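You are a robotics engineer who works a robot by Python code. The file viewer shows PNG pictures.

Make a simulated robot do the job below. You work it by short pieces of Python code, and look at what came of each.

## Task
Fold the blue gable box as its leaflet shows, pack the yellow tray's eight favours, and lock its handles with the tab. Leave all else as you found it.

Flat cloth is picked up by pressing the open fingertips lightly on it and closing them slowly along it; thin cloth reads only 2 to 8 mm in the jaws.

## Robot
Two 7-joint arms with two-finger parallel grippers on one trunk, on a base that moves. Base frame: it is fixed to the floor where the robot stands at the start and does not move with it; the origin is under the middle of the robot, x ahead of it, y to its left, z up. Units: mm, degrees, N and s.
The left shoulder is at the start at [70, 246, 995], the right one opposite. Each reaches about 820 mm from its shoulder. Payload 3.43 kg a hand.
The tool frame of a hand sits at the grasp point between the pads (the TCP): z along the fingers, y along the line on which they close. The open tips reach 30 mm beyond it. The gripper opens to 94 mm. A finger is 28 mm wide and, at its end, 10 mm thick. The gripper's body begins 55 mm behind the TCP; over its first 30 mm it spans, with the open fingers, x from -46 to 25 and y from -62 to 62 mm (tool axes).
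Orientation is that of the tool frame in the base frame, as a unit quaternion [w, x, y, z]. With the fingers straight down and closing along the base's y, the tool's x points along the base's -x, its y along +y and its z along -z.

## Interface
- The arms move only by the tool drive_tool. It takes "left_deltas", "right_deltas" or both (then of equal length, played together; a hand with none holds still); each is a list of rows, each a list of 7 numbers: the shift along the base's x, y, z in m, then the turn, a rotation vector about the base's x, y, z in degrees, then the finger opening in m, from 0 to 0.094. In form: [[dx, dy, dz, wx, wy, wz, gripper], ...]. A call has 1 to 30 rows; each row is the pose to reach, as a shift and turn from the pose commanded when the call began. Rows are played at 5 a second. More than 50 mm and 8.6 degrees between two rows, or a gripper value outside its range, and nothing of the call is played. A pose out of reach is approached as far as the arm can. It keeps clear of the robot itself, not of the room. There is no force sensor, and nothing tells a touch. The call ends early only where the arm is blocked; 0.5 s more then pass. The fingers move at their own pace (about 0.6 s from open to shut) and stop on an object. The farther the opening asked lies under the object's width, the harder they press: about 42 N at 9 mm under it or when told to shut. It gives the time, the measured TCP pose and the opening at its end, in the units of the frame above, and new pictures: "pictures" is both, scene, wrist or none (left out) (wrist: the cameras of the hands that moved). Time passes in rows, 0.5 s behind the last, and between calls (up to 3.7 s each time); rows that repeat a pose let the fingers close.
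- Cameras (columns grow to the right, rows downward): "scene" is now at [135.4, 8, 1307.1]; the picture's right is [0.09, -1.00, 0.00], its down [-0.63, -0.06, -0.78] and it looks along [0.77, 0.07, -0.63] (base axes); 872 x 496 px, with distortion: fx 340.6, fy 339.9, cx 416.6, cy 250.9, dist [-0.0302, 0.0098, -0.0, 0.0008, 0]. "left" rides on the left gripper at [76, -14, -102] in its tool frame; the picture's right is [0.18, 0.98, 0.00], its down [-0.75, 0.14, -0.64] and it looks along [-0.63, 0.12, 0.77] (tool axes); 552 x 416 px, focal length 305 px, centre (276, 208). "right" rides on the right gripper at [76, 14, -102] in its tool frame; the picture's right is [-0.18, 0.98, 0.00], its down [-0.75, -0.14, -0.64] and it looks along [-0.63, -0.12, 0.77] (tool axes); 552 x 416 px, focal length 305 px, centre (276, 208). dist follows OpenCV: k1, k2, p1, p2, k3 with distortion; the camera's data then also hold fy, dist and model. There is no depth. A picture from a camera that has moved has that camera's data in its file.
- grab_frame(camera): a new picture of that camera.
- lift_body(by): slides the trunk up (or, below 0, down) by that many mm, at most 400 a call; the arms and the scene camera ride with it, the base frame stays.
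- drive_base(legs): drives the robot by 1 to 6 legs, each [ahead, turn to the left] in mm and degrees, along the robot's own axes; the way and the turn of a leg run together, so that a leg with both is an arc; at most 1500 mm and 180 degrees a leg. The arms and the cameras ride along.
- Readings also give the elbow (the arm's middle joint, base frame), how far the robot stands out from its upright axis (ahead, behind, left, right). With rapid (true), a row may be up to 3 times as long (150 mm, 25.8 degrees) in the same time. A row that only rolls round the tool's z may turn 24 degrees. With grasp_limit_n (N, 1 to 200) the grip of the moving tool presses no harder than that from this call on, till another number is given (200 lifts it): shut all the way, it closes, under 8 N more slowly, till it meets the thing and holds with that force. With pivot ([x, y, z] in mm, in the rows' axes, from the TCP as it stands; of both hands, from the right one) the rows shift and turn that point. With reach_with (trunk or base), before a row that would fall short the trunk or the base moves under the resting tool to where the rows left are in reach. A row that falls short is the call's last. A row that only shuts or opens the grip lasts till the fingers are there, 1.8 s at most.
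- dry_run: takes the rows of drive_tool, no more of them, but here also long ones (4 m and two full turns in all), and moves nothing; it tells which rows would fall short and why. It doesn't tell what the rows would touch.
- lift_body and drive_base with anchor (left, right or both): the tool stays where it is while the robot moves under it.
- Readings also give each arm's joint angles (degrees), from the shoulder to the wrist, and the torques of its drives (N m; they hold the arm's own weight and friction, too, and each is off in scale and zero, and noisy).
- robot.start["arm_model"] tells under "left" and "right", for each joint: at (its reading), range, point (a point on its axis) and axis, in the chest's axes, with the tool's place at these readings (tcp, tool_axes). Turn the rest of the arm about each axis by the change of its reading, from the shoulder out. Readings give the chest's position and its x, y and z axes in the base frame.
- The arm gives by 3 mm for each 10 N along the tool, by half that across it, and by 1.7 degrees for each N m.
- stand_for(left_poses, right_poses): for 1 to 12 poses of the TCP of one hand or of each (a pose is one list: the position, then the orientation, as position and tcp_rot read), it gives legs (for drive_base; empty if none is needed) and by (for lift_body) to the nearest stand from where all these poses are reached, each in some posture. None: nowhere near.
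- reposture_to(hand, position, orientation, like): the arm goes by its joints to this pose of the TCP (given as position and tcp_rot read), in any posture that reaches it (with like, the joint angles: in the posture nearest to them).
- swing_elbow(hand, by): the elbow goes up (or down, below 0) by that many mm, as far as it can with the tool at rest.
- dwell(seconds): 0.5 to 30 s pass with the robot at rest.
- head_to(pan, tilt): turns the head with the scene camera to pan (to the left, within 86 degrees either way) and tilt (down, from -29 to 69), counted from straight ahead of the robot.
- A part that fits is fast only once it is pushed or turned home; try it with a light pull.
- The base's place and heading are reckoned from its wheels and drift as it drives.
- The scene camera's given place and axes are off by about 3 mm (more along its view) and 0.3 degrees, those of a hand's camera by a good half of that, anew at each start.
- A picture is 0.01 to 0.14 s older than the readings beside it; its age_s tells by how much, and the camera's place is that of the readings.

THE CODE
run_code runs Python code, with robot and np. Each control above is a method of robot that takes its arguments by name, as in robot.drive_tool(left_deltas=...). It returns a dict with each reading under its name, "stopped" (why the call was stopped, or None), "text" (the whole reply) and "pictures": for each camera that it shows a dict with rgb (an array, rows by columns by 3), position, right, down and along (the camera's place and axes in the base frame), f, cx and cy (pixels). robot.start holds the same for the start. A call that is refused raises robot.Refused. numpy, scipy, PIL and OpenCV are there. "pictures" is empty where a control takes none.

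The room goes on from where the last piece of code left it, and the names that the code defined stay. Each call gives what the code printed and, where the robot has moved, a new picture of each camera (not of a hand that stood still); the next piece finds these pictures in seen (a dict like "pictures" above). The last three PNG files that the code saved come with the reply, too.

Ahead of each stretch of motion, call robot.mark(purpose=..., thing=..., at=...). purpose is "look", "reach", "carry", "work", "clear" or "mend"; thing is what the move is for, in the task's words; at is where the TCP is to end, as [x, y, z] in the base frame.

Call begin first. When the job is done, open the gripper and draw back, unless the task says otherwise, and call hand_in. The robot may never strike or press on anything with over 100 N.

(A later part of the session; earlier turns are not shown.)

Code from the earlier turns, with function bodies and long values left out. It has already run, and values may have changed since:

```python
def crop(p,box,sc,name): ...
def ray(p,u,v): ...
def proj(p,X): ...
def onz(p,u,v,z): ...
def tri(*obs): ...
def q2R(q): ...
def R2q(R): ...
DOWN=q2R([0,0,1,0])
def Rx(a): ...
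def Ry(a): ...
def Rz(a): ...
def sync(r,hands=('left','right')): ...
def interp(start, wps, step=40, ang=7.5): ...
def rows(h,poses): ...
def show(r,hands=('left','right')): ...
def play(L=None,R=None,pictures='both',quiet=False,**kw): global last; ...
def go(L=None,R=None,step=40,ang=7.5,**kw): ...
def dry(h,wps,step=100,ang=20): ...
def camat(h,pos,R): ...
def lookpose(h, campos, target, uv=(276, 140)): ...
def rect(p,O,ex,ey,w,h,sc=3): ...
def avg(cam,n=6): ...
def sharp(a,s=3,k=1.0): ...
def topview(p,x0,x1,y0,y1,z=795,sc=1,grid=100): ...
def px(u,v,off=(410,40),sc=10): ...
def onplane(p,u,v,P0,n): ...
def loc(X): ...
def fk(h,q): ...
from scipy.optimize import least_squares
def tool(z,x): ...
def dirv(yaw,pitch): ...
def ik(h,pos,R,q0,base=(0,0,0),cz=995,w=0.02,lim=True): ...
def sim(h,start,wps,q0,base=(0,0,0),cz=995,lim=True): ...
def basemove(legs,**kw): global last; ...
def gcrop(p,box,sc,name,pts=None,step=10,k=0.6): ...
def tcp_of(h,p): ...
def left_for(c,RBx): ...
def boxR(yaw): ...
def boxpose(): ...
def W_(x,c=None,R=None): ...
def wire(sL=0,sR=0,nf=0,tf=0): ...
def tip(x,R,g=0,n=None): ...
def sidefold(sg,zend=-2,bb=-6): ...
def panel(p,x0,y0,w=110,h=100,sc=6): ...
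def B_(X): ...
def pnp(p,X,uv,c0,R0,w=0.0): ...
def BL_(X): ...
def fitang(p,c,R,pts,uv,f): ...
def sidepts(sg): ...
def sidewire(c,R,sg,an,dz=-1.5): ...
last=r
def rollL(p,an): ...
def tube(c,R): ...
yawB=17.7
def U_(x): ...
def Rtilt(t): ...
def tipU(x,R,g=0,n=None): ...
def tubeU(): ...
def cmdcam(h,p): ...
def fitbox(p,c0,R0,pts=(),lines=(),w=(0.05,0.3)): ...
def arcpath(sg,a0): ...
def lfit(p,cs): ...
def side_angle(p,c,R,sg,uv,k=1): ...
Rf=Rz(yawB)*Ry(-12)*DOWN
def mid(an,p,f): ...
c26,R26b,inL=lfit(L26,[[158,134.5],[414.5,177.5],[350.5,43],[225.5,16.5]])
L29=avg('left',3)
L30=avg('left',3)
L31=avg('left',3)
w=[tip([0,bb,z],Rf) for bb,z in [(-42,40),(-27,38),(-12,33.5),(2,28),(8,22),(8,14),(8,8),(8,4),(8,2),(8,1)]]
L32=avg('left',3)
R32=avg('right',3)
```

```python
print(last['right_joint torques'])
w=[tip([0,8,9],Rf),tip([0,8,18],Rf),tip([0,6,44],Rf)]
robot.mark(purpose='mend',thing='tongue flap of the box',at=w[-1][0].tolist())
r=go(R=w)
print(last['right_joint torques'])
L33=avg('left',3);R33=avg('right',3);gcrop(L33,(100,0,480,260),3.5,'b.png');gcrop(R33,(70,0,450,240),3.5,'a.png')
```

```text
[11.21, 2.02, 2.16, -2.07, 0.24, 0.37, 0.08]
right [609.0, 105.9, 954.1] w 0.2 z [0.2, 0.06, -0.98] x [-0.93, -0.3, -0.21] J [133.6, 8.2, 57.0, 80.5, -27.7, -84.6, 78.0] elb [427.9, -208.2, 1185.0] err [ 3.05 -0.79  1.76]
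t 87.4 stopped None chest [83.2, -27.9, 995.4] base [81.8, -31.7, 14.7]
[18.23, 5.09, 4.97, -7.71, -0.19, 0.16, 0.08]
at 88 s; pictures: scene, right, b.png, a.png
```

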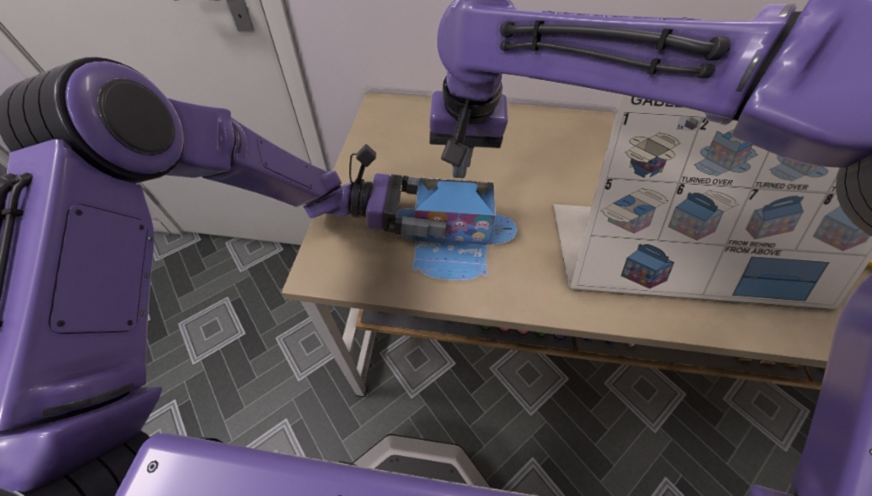

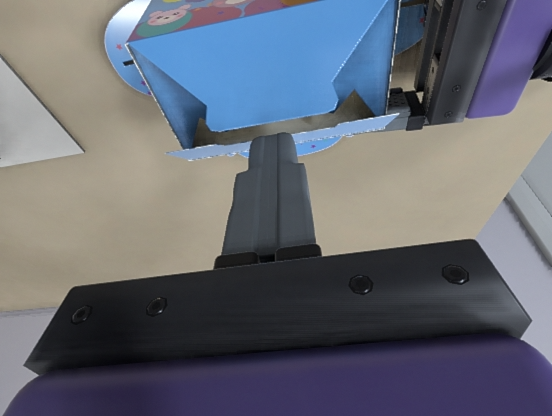

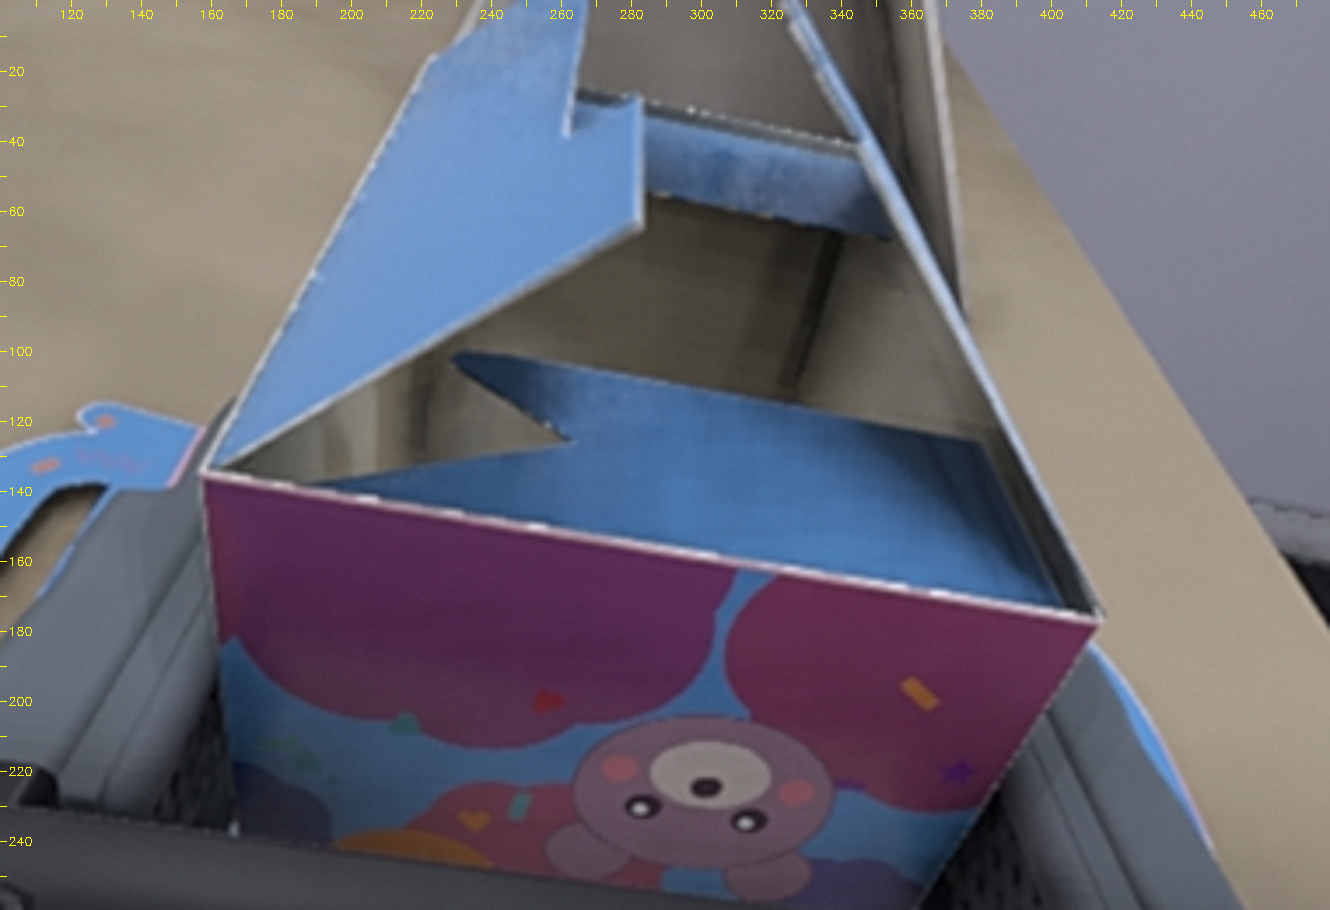

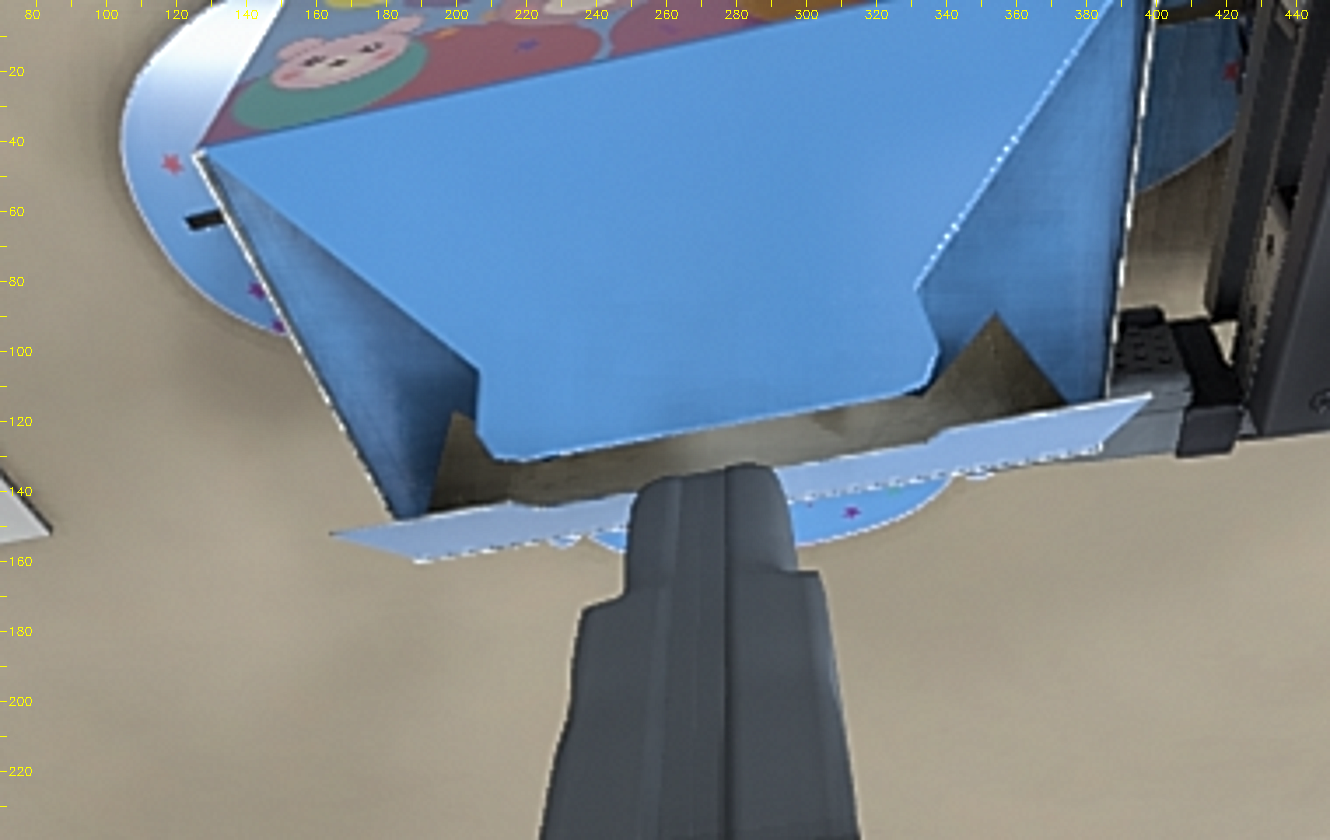

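```python
Rv=Rz(yawB+90)*DOWN
w=[tip([0,-4,48],Rv,36),tip([0,-4,30],Rv,36),tip([0,-4,18],Rv,36),tip([0,-4,10],Rv,36),tip([0,-4,6],Rv,36),tip([0,-4,4],Rv,36),tip([0,-4,3],Rv,36)]
robot.mark(purpose='work',thing='tongue flap of the box',at=w[-1][0].tolist())
r=go(R=w,ang=8.4)
print(last['right_joint torques'])
L34=avg('left',3);R34=avg('right',3);gcrop(L34,(100,0,480,260),3.5,'b.png');gcrop(R34,(100,0,450,260),3.5,'a.png')
```

```text
right [604.6, 106.0, 912.0] w 36.2 z [0.0, -0.0, -1.0] x [0.3, -0.95, 0.0] J [113.1, 10.9, 75.6, 72.8, -31.6, -106.7, -0.6] elb [478.1, -208.1, 1101.2] err [2.24 0.45 0.  ]
t 91.5 stopped None chest [82.9, -27.9, 995.2] base [81.8, -31.7, 14.7]
[20.02, 3.66, 5.98, -3.56, -0.12, 0.22, 0.01]
at 92 s; pictures: scene, right, b.png, a.png
```

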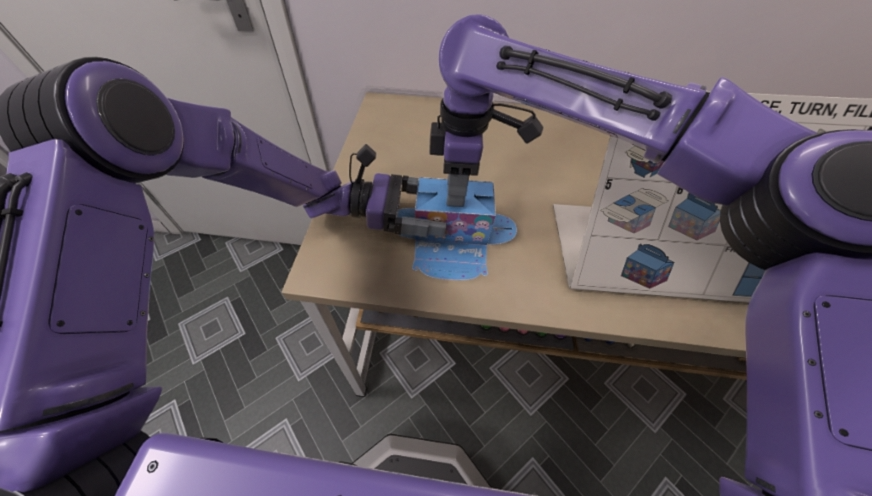

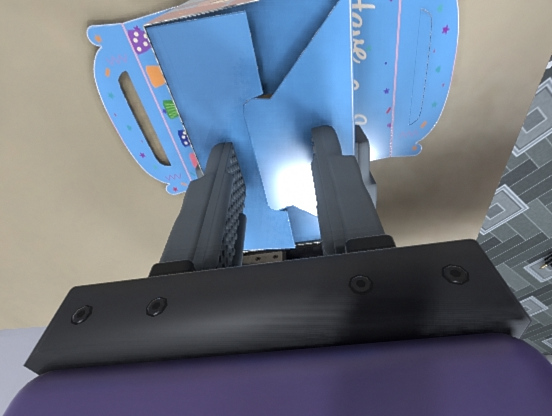

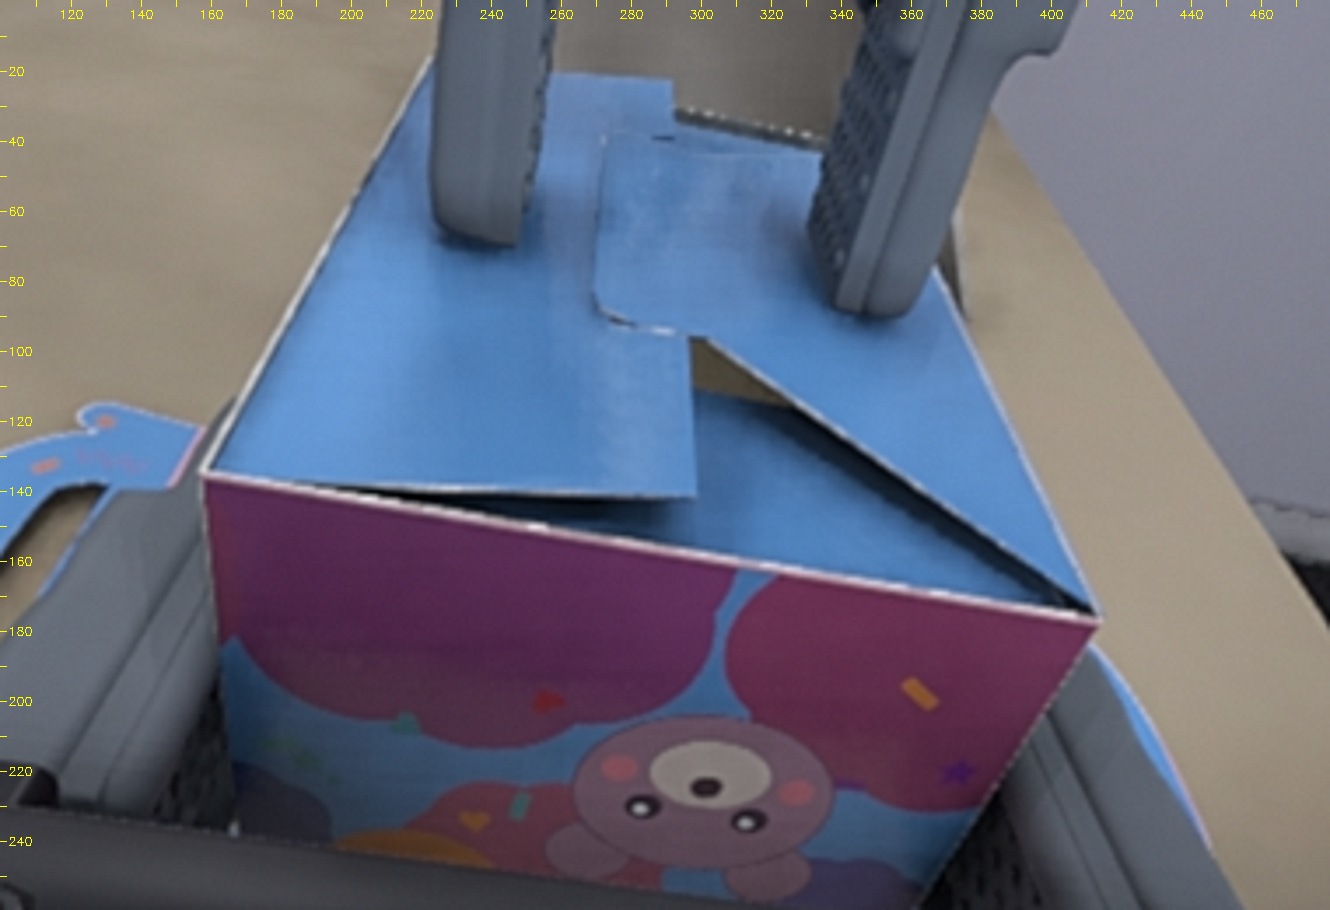

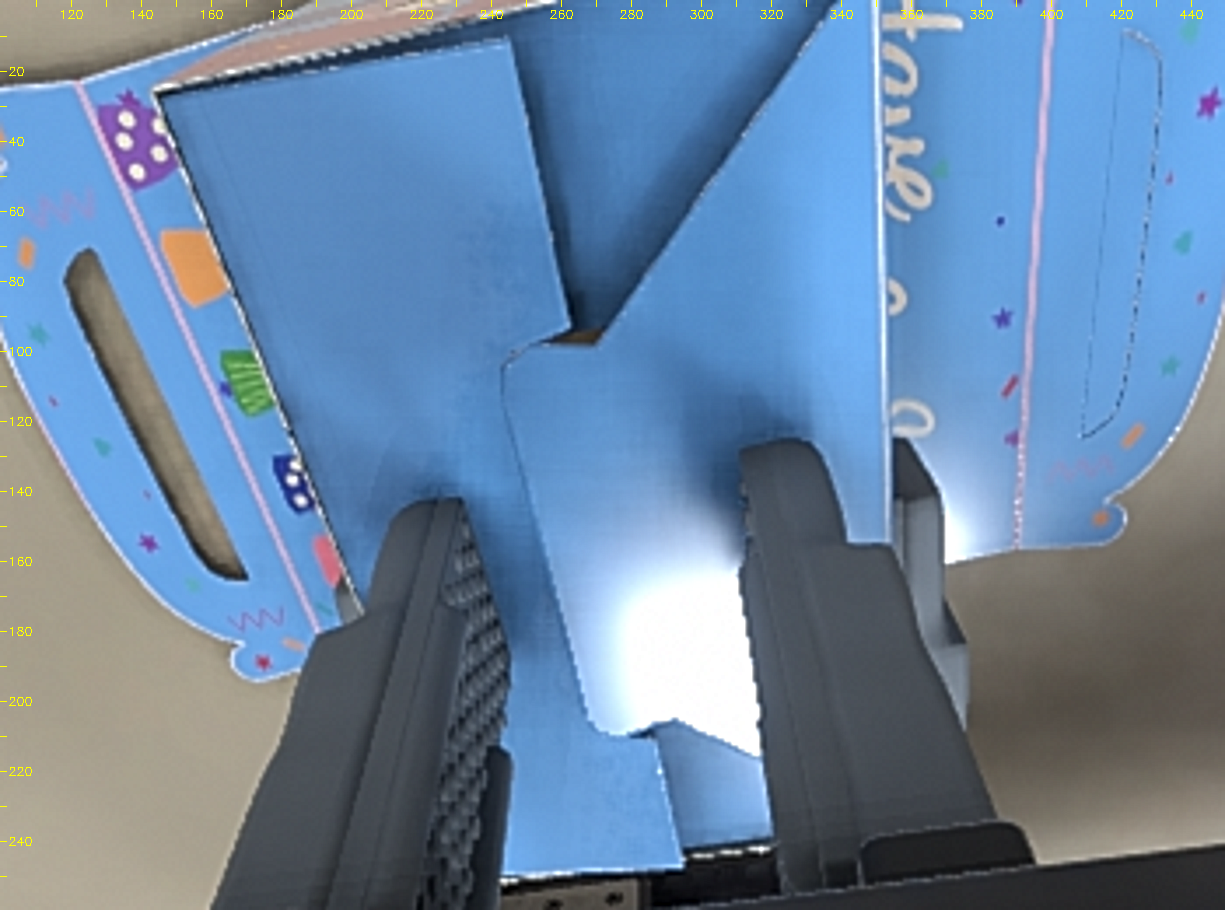

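```python
w=[tip([0,-4,1.5],Rv,36),tip([0,-4,0.3],Rv,36),tip([0,-4,-0.5],Rv,36)]
robot.mark(purpose='work',thing='tongue flap of the box',at=w[-1][0].tolist())
r=go(R=w,pictures='none')
print(last['right_joint torques'])
L35=avg('left',3);R35=avg('right',3);gcrop(L35,(100,0,480,260),3.5,'a.png')
r=go(R=[tip([0,-4,4],Rv,36),tip([0,-4,8],Rv,36)])
print(last['right_joint torques'])
L36=avg('left',3);gcrop(L36,(100,0,480,260),3.5,'b.png')
```

```text
right [603.3, 107.9, 909.8] w 35.7 z [0.0, -0.0, -1.0] x [0.3, -0.95, 0.0] J [113.0, 10.8, 75.5, 72.9, -31.9, -106.2, -0.6] elb [482.3, -207.5, 1101.9] err [0.94 2.35 1.3 ]
t 92.7 stopped None chest [82.8, -28.0, 995.2] base [81.8, -31.7, 14.7]
[18.61, 2.41, 5.5, -3.43, 0.11, 0.16, 0.03]
right [603.1, 107.5, 916.6] w 35.9 z [0.0, -0.0, -1.0] x [0.3, -0.95, 0.0] J [113.8, 10.5, 75.5, 72.2, -30.7, -107.1, -0.6] elb [477.6, -206.3, 1104.3] err [ 0.74  1.95 -0.4 ]
t 93.4 stopped None chest [82.9, -27.9, 995.2] base [81.8, -31.7, 14.7]
[21.05, 2.85, 6.05, -4.37, 0.07, 0.11, 0.03]
at 93 s; pictures: scene, right, a.png, b.png
```

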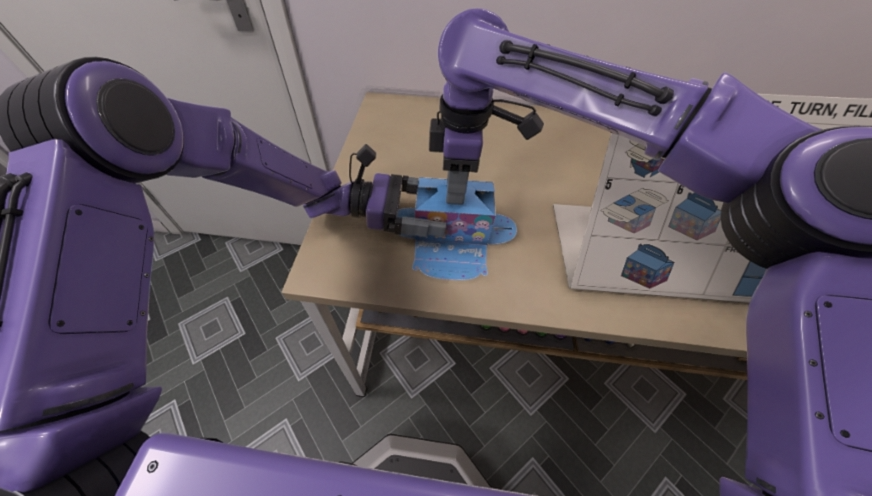

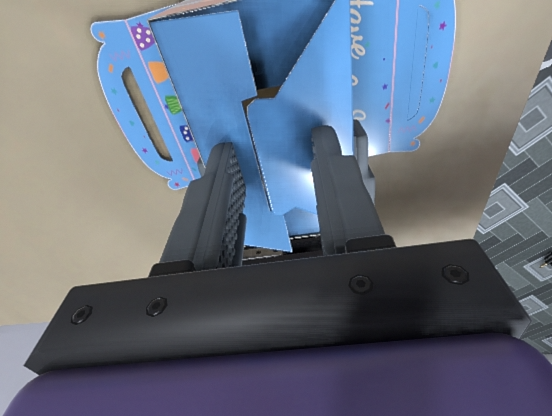

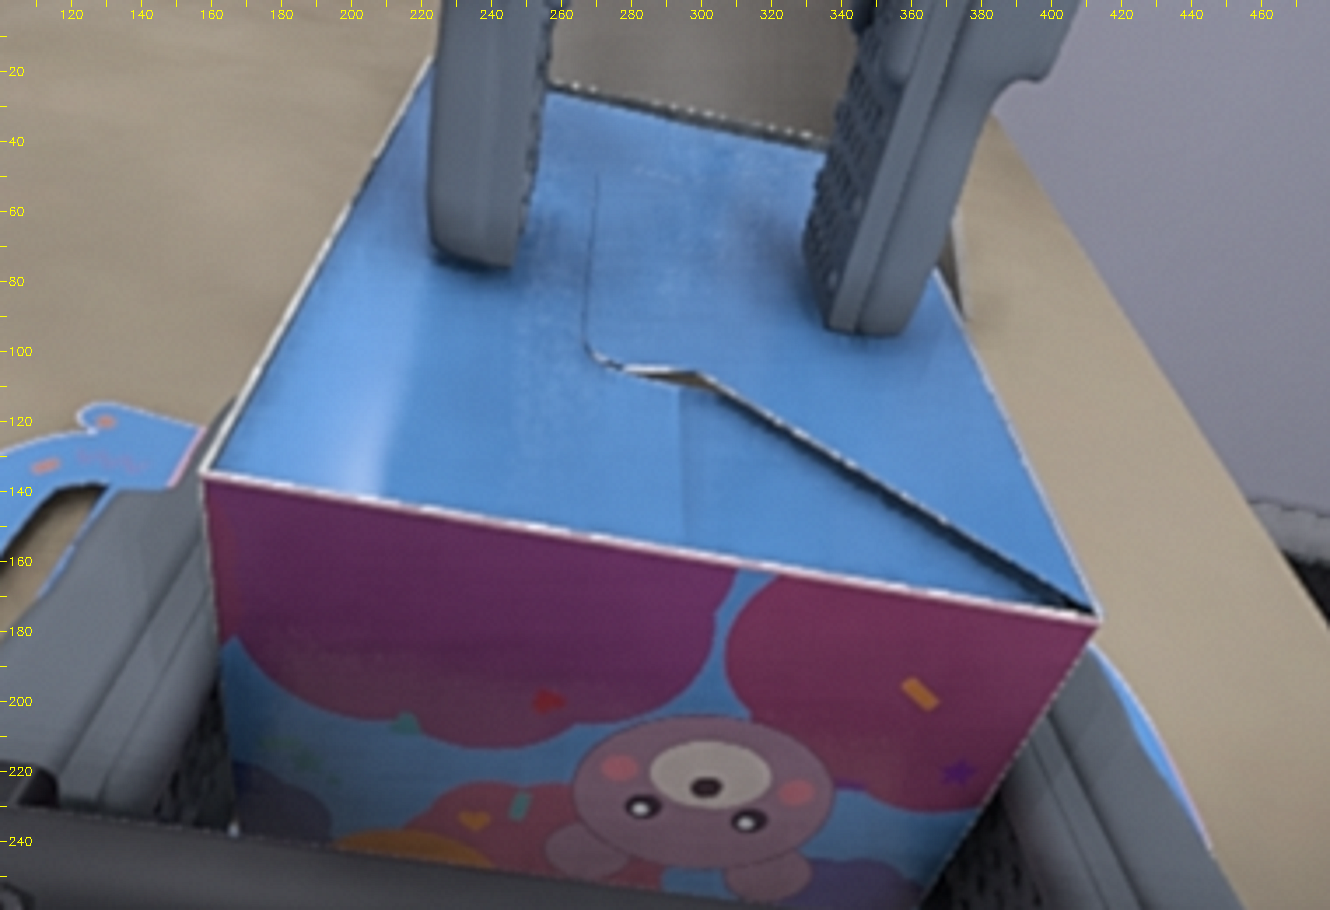

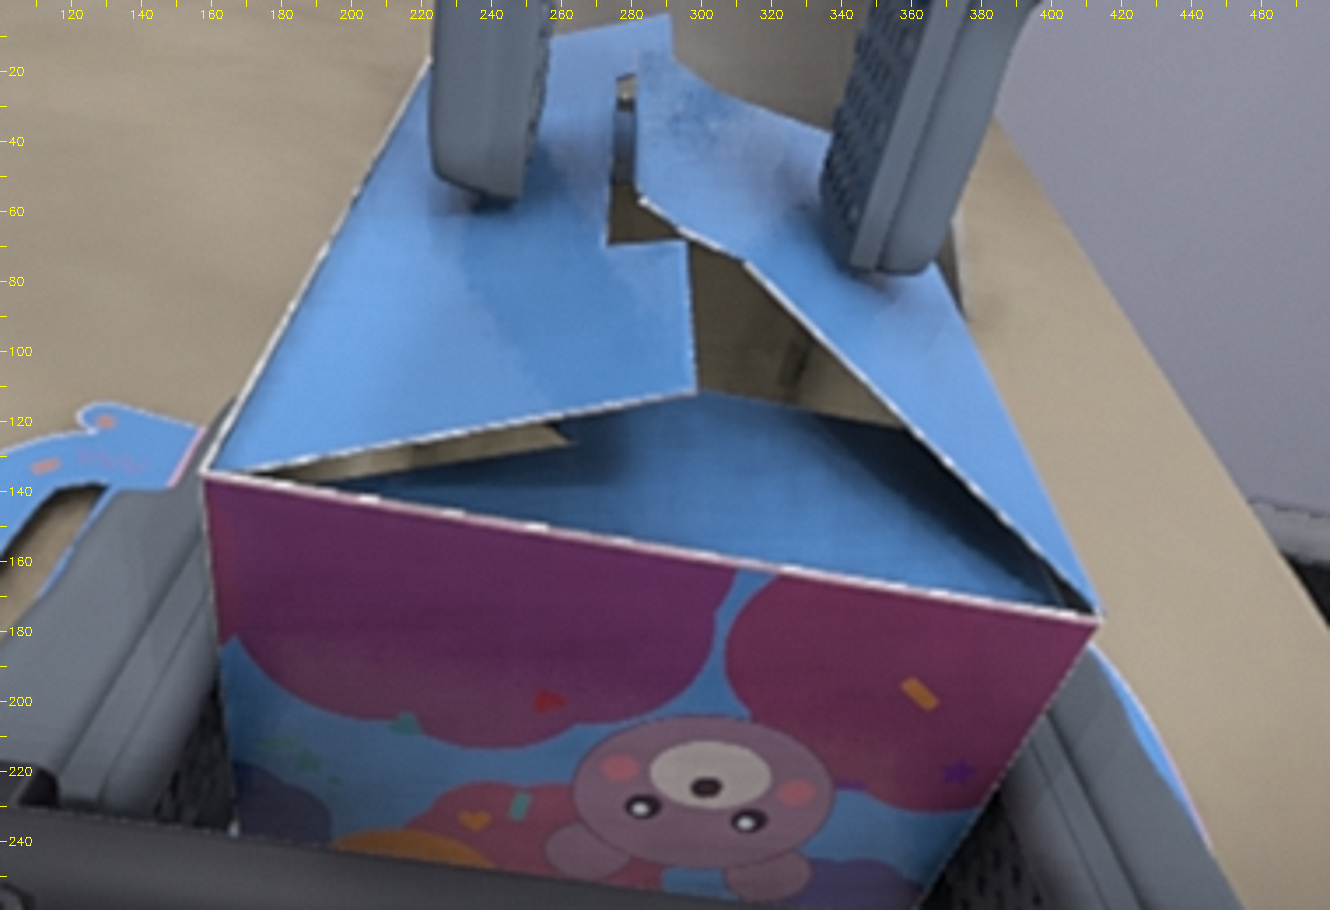

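```python
w=[tip([0,4,9],Rv,36),tip([0,12,8],Rv,36),tip([0,12,2],Rv,36),tip([0,7,0.8],Rv,36),tip([0,1,0],Rv,36),tip([0,-4,-0.8],Rv,36),tip([0,-5,-1.5],Rv,36)]
robot.mark(purpose='work',thing='tongue flap of the box',at=w[-1][0].tolist())
r=go(R=w,pictures='none')
print(last['right_joint torques'])
L37=avg('left',3);R37=avg('right',3);gcrop(L37,(100,0,480,260),3.5,'a.png');gcrop(R37,(100,0,450,260),3.5,'c.png')
```

```text
right [603.0, 107.8, 907.5] w 35.9 z [0.0, 0.0, -1.0] x [0.3, -0.95, -0.0] J [112.6, 11.0, 75.8, 73.0, -32.3, -106.4, -0.5] elb [481.3, -206.6, 1099.4] err [1.59 2.55 0.  ]
t 95.1 stopped None chest [82.9, -27.9, 994.9] base [81.8, -31.7, 14.7]
[19.96, 3.07, 5.65, -2.52, 0.22, 0.2, 0.09]
at 95 s; pictures: scene, right, a.png, c.png
```

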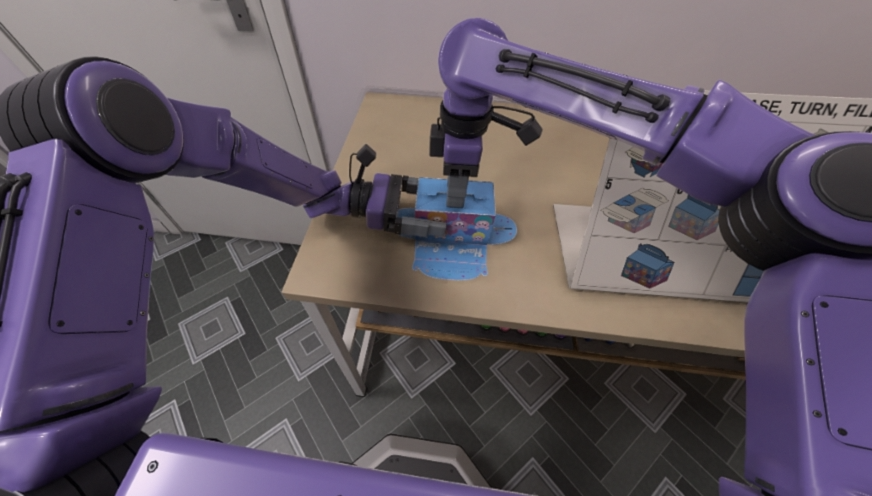

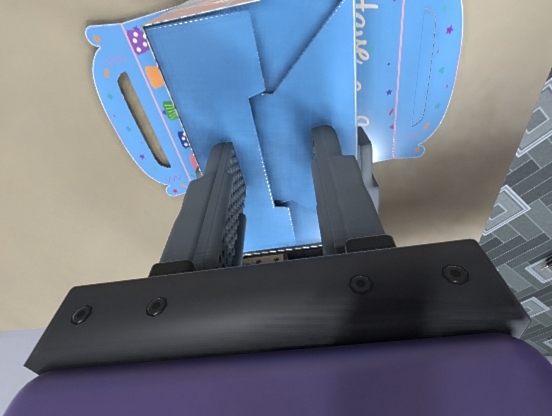

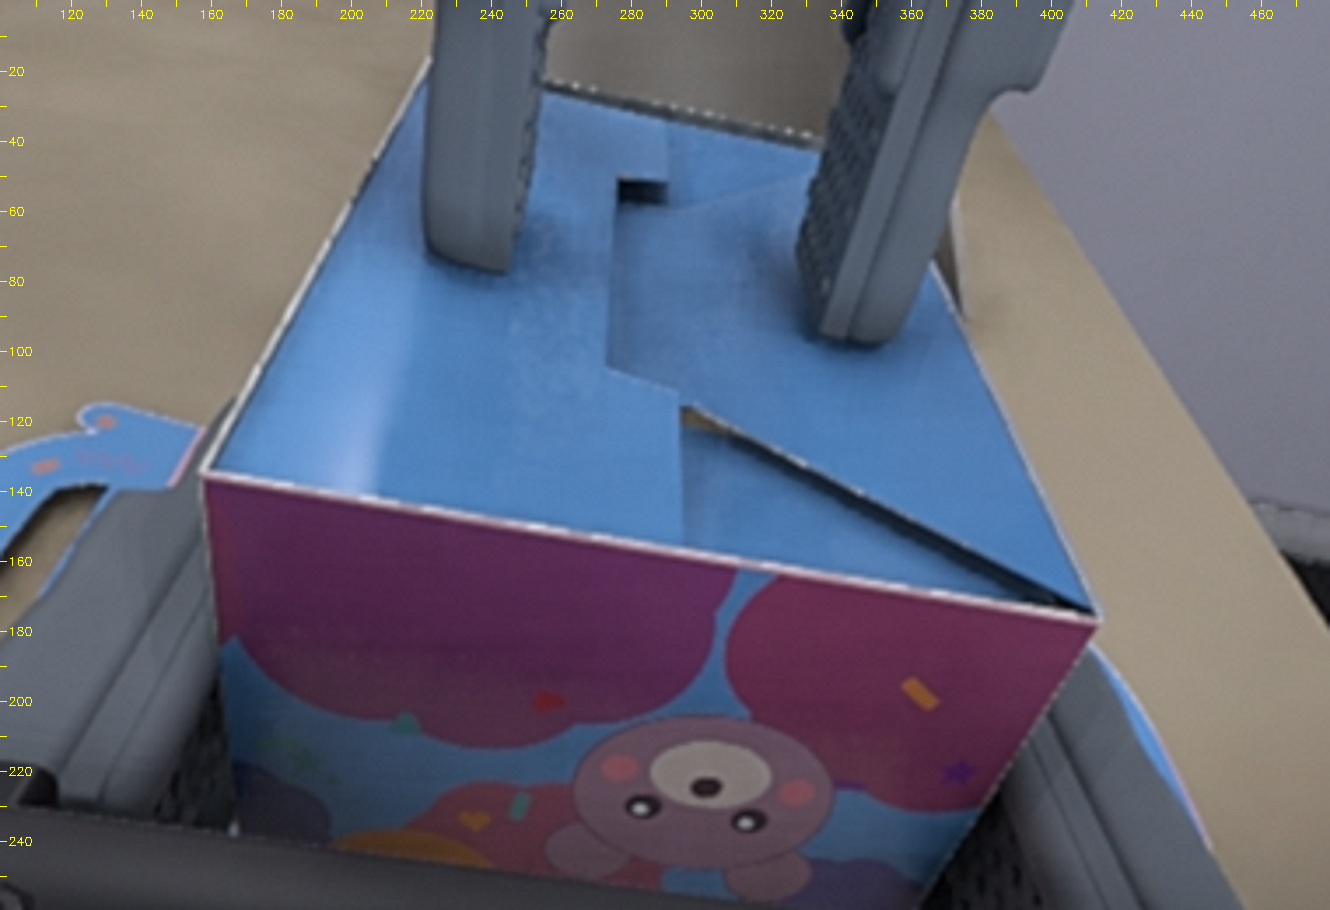

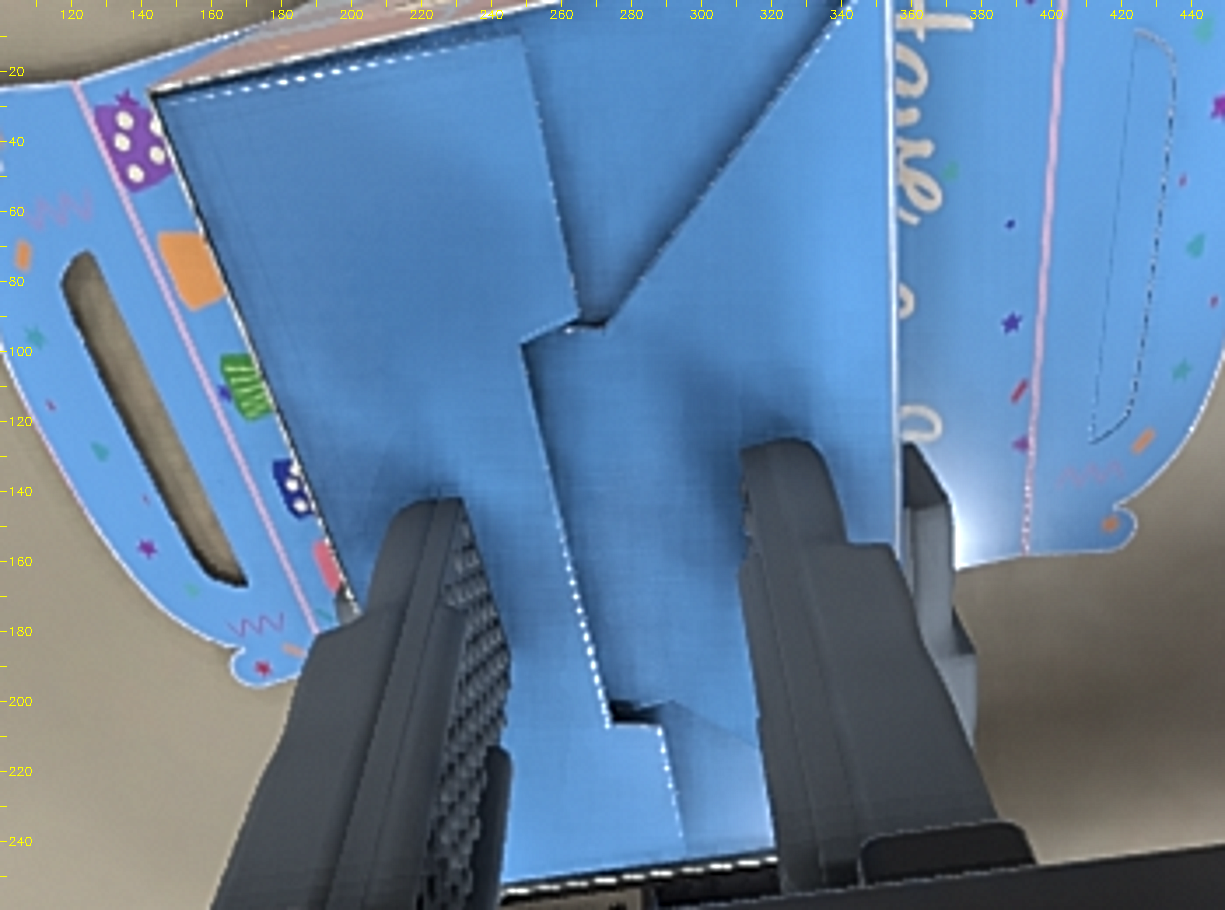

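```python
r=go(R=[tip([0,-5,1],Rv,36),tip([0,-5,5],Rv,36)])
print(last['right_joint torques'])
L38=avg('left',3);gcrop(L38,(100,0,480,260),3.5,'b.png')
```

```text
right [601.6, 105.1, 912.6] w 35.9 z [0.0, -0.0, -1.0] x [0.3, -0.95, 0.0] J [113.3, 11.2, 75.8, 73.2, -31.4, -106.9, -0.3] elb [480.2, -207.6, 1103.4] err [ 0.19 -0.15 -1.4 ]
t 96.0 stopped None chest [82.9, -28.0, 994.9] base [81.8, -31.7, 14.7]
[20.91, 2.72, 6.01, -4.12, 0.07, 0.11, 0.03]
at 96 s; pictures: scene, right, b.png
```

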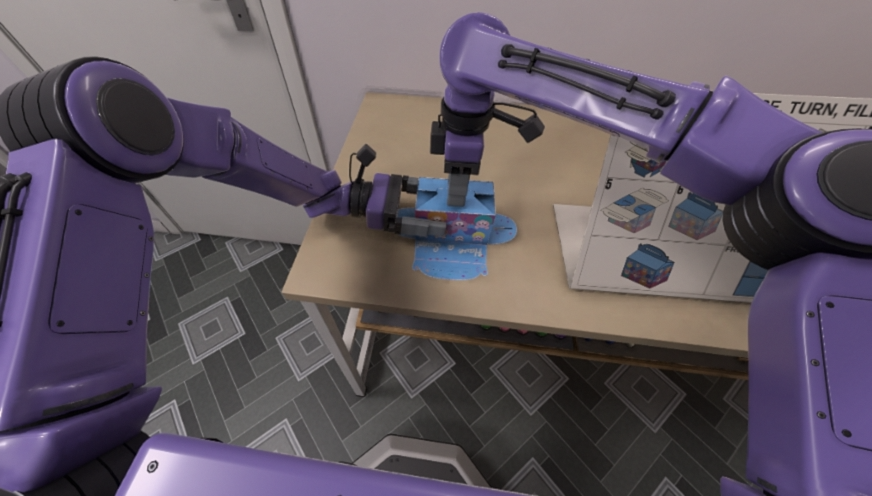

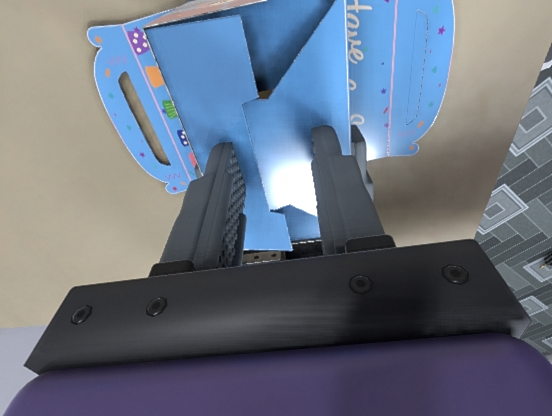

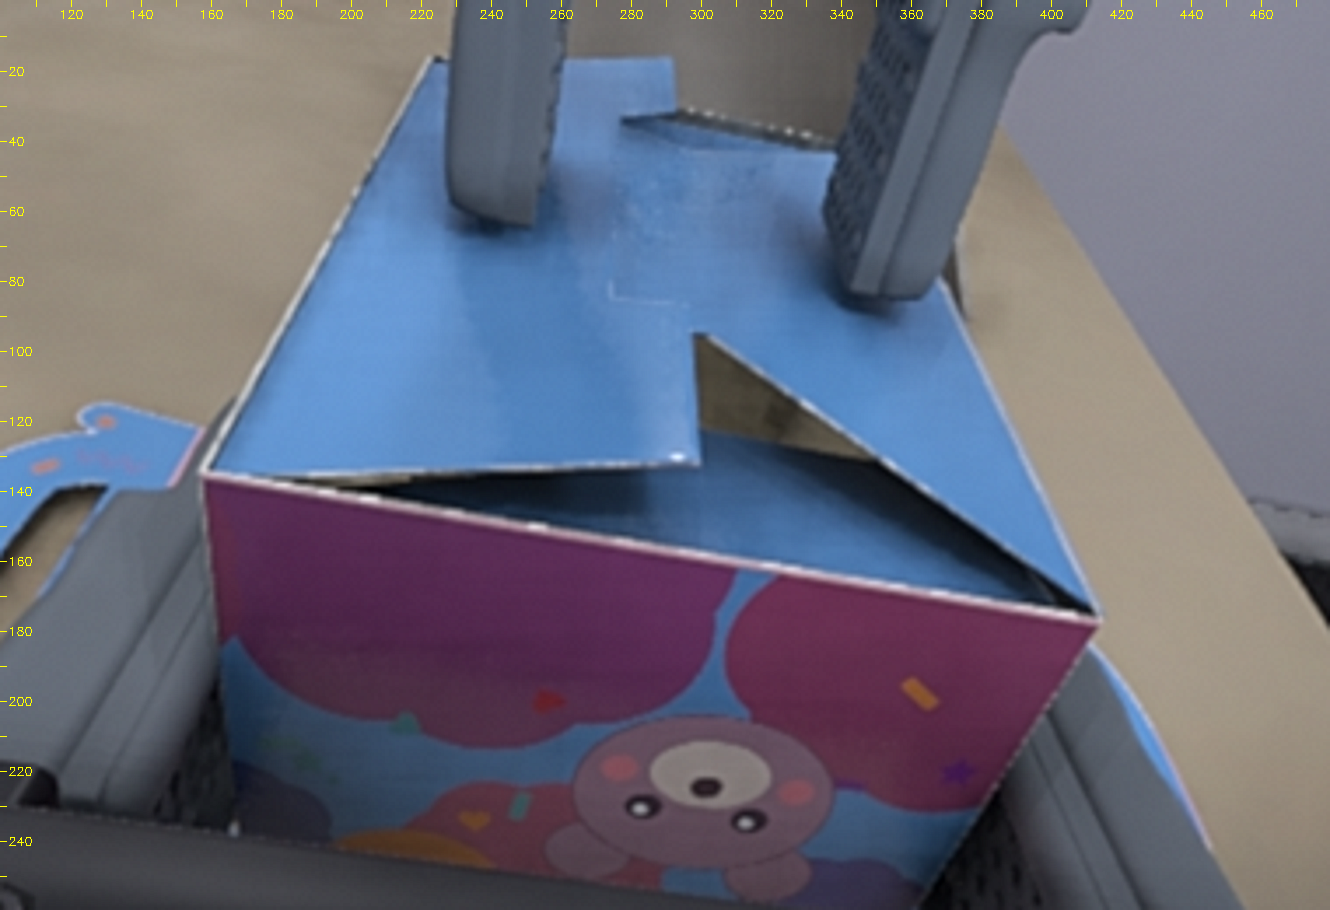

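```python
def Rva(t): return Rz(yawB)*Ry(-t)*Rz(90)*DOWN   # t>0: near finger lower
w=[tip([0,-4,0],Rva(2),36),tip([0,-3,-2],Rva(5),36),tip([0,-2,-3.5],Rva(8),36),tip([0,-2,-3.5],Rva(8),36,2)]
robot.mark(purpose='work',thing='tongue flap of the box',at=w[-1][0].tolist())
r=go(R=w,pictures='none')
print(last['right_joint torques'])
L39=avg('left',3);gcrop(L39,(100,0,480,260),3.5,'a.png')
r=go(R=[tip([0,-3,2],Rva(4),36),tip([0,-4,12],Rva(0),36),tip([0,-4,32],Rva(0),36)])
print(last['right_joint torques'])
L40=avg('left',3);gcrop(L40,(100,0,480,260),3.5,'b.png')
```

```text
right [600.2, 103.7, 906.5] w 35.9 z [0.13, 0.04, -0.99] x [0.3, -0.95, -0.0] J [114.6, 14.3, 75.1, 81.8, -42.0, -98.2, 1.2] elb [481.0, -224.0, 1108.2] err [-0.09 -1.19  1.29]
t 97.0 stopped None chest [82.9, -28.0, 994.9] base [81.8, -31.7, 14.7]
[20.2, 2.79, 6.23, -4.11, -0.14, 0.17, 0.05]
right [603.1, 105.1, 939.2] w 35.9 z [0.0, 0.0, -1.0] x [0.3, -0.95, 0.0] J [115.8, 10.3, 76.3, 70.7, -27.7, -110.3, 0.2] elb [476.9, -203.4, 1112.8] err [ 0.74 -0.45 -1.8 ]
t 98.1 stopped None chest [82.9, -28.3, 993.3] base [81.8, -31.7, 14.7]
[20.86, 3.01, 5.85, -4.62, 0.02, 0.13, 0.07]
at 98 s; pictures: scene, right, a.png, b.png
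```

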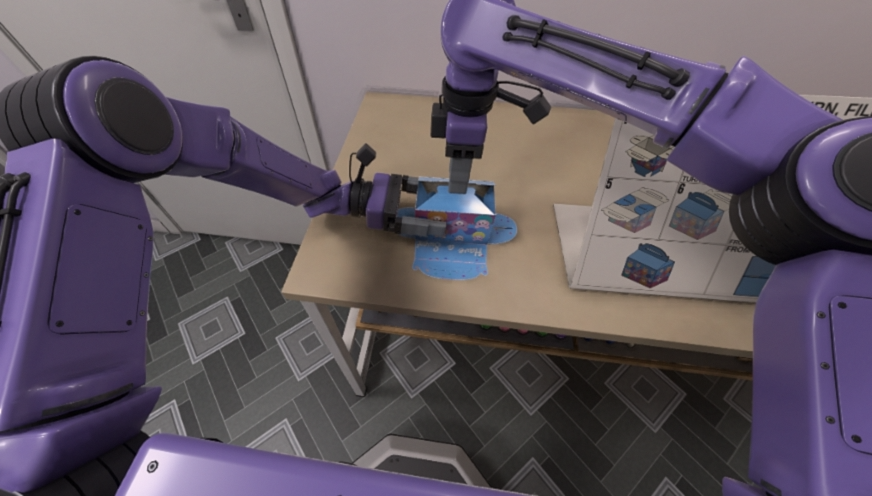

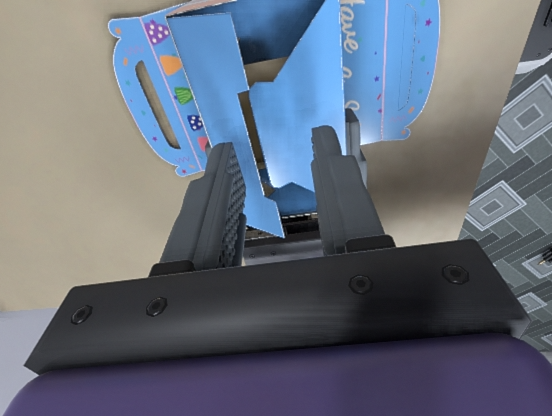

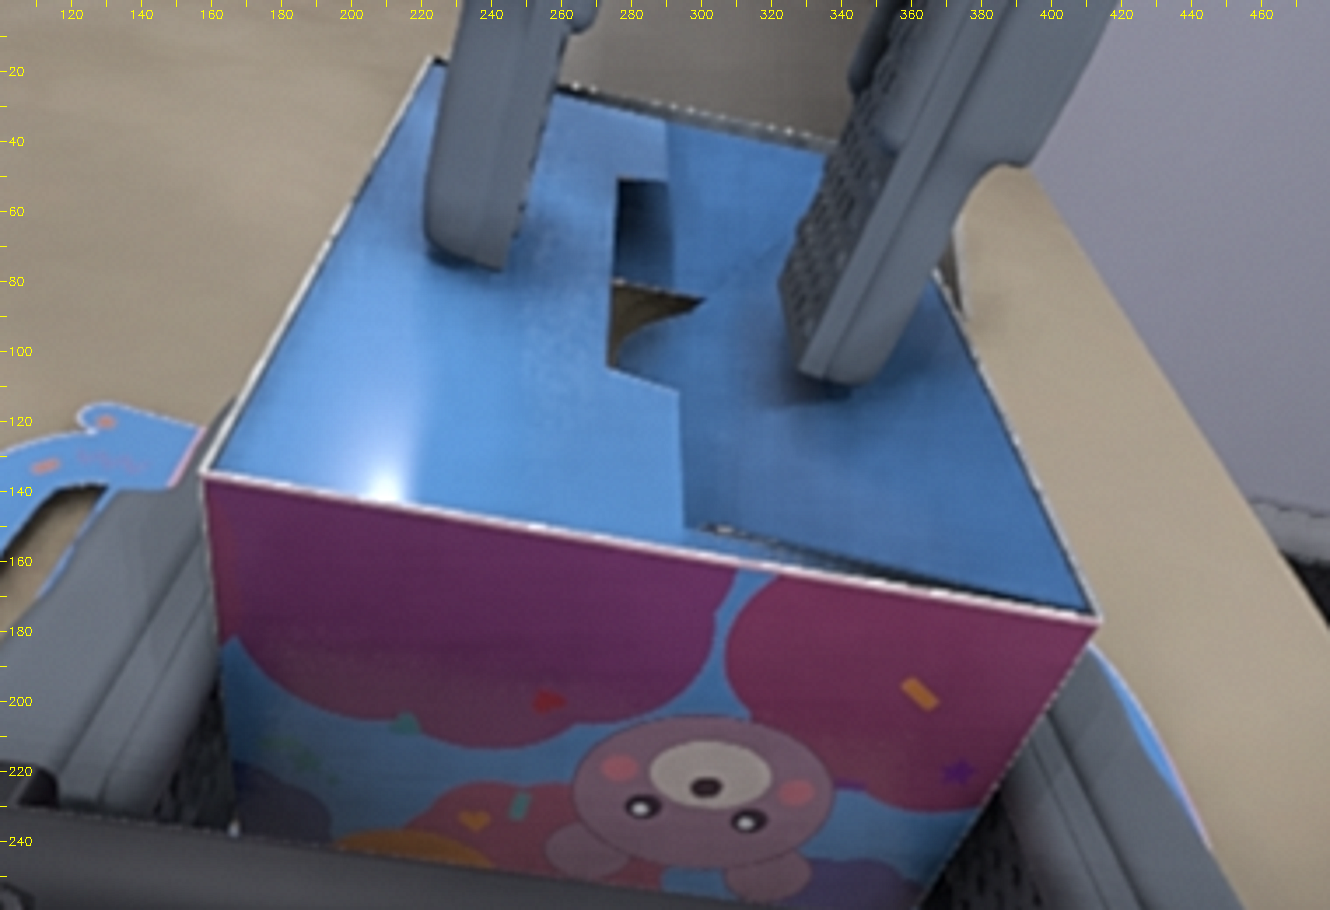

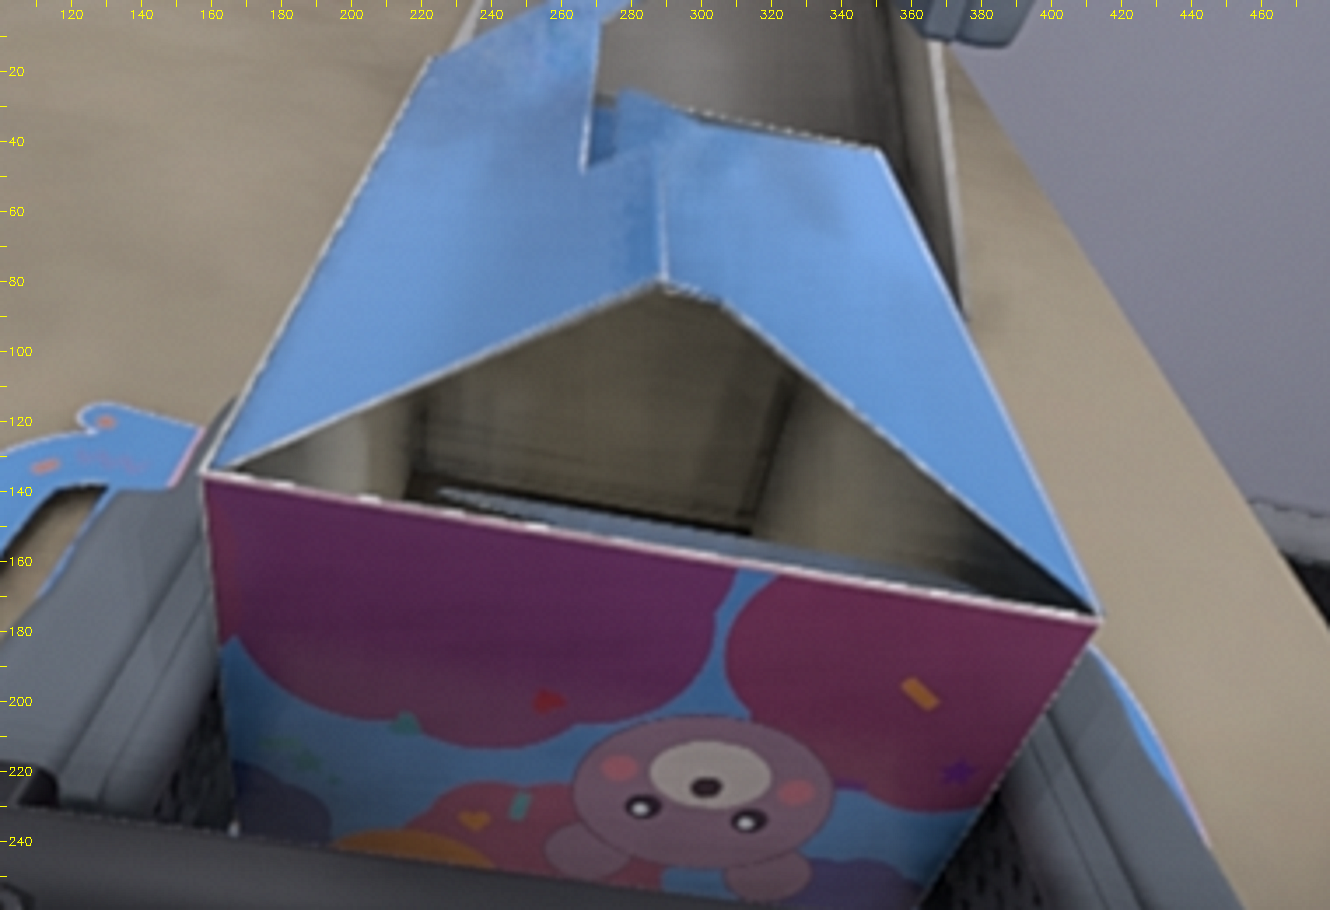

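```python
def long_angles(p,c,R,ear=None,neck=None):
    o=[]
    if ear is not None:
        f=lambda x:proj(p,c+R.apply([-62.5,40-41*np.sin(np.radians(x[0])),-1.3+41*np.cos(np.radians(x[0]))]))[0]-ear
        q=least_squares(f,[70.]);o+=['notched',round(q.x[0],1),q.fun]
    if neck is not None:
        f=lambda x:proj(p,c+R.apply([-30,-40+37*np.sin(np.radians(x[0])),37*np.cos(np.radians(x[0]))]))[0]-neck
        q=least_squares(f,[70.]);o+=['tongue',round(q.x[0],1),q.fun]
    return o
print(long_angles(L40,c26,R26b,(289.5,80),(306,86.5)),long_angles(L31,c26,R26b,(279,55)),long_angles(L33,c26,R26b,(282.5,64)),long_angles(L35,c26,R26b,None,(299,106)),long_angles(L34,c26,R26b,(298,141.5),(301,96.5)))
w=[tip([0,-4,h],Rva(0),36) for h in (18,10,6,3.5,1.8)]+[tip([0,-4,1.2],Rva(3),36),tip([0,-4,0.7],Rva(3),36)]
robot.mark(purpose='work',thing='tongue flap of the box',at=w[-1][0].tolist())
r=go(R=w,pictures='none')
L41=avg('left',3);gcrop(L41,(100,0,480,260),3.5,'a.png')
T0=last['right_joint torques']
r=robot.dwell(seconds=20);last=r;print(T0,r['right_joint torques'])
L42=avg('left',3);gcrop(L42,(100,0,480,260),3.5,'b.png')
```

```text
['notched', np.float64(56.3), array([ 1.46, -0.57]), 'tongue', np.float64(79.2), array([0.64, 0.3 ])] ['notched', np.float64(47.0), array([-3.13,  1.89])] ['notched', np.float64(50.1), array([ 1.21, -0.63])] ['tongue', np.float64(91.6), array([0.27, 0.06])] ['notched', np.float64(83.4), array([1.45, 0.21]), 'tongue', np.float64(85.7), array([1.64, 0.55])]
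right [602.1, 105.8, 910.9] w 35.9 z [0.04, 0.02, -1.0] x [0.3, -0.95, -0.0] J [114.3, 12.1, 74.9, 76.1, -34.6, -103.0, -0.5] elb [477.6, -214.5, 1102.5] err [1.23 0.73 1.24]
t 100.0 stopped None chest [82.8, -28.2, 993.4] base [81.8, -31.7, 14.7]
[19.6, 3.32, 5.37, -3.37, -0.19, 0.26, 0.08] [19.02, 3.01, 5.51, -3.6, -0.11, 0.19, 0.06]
at 120 s; pictures: scene, right, a.png, b.png
```

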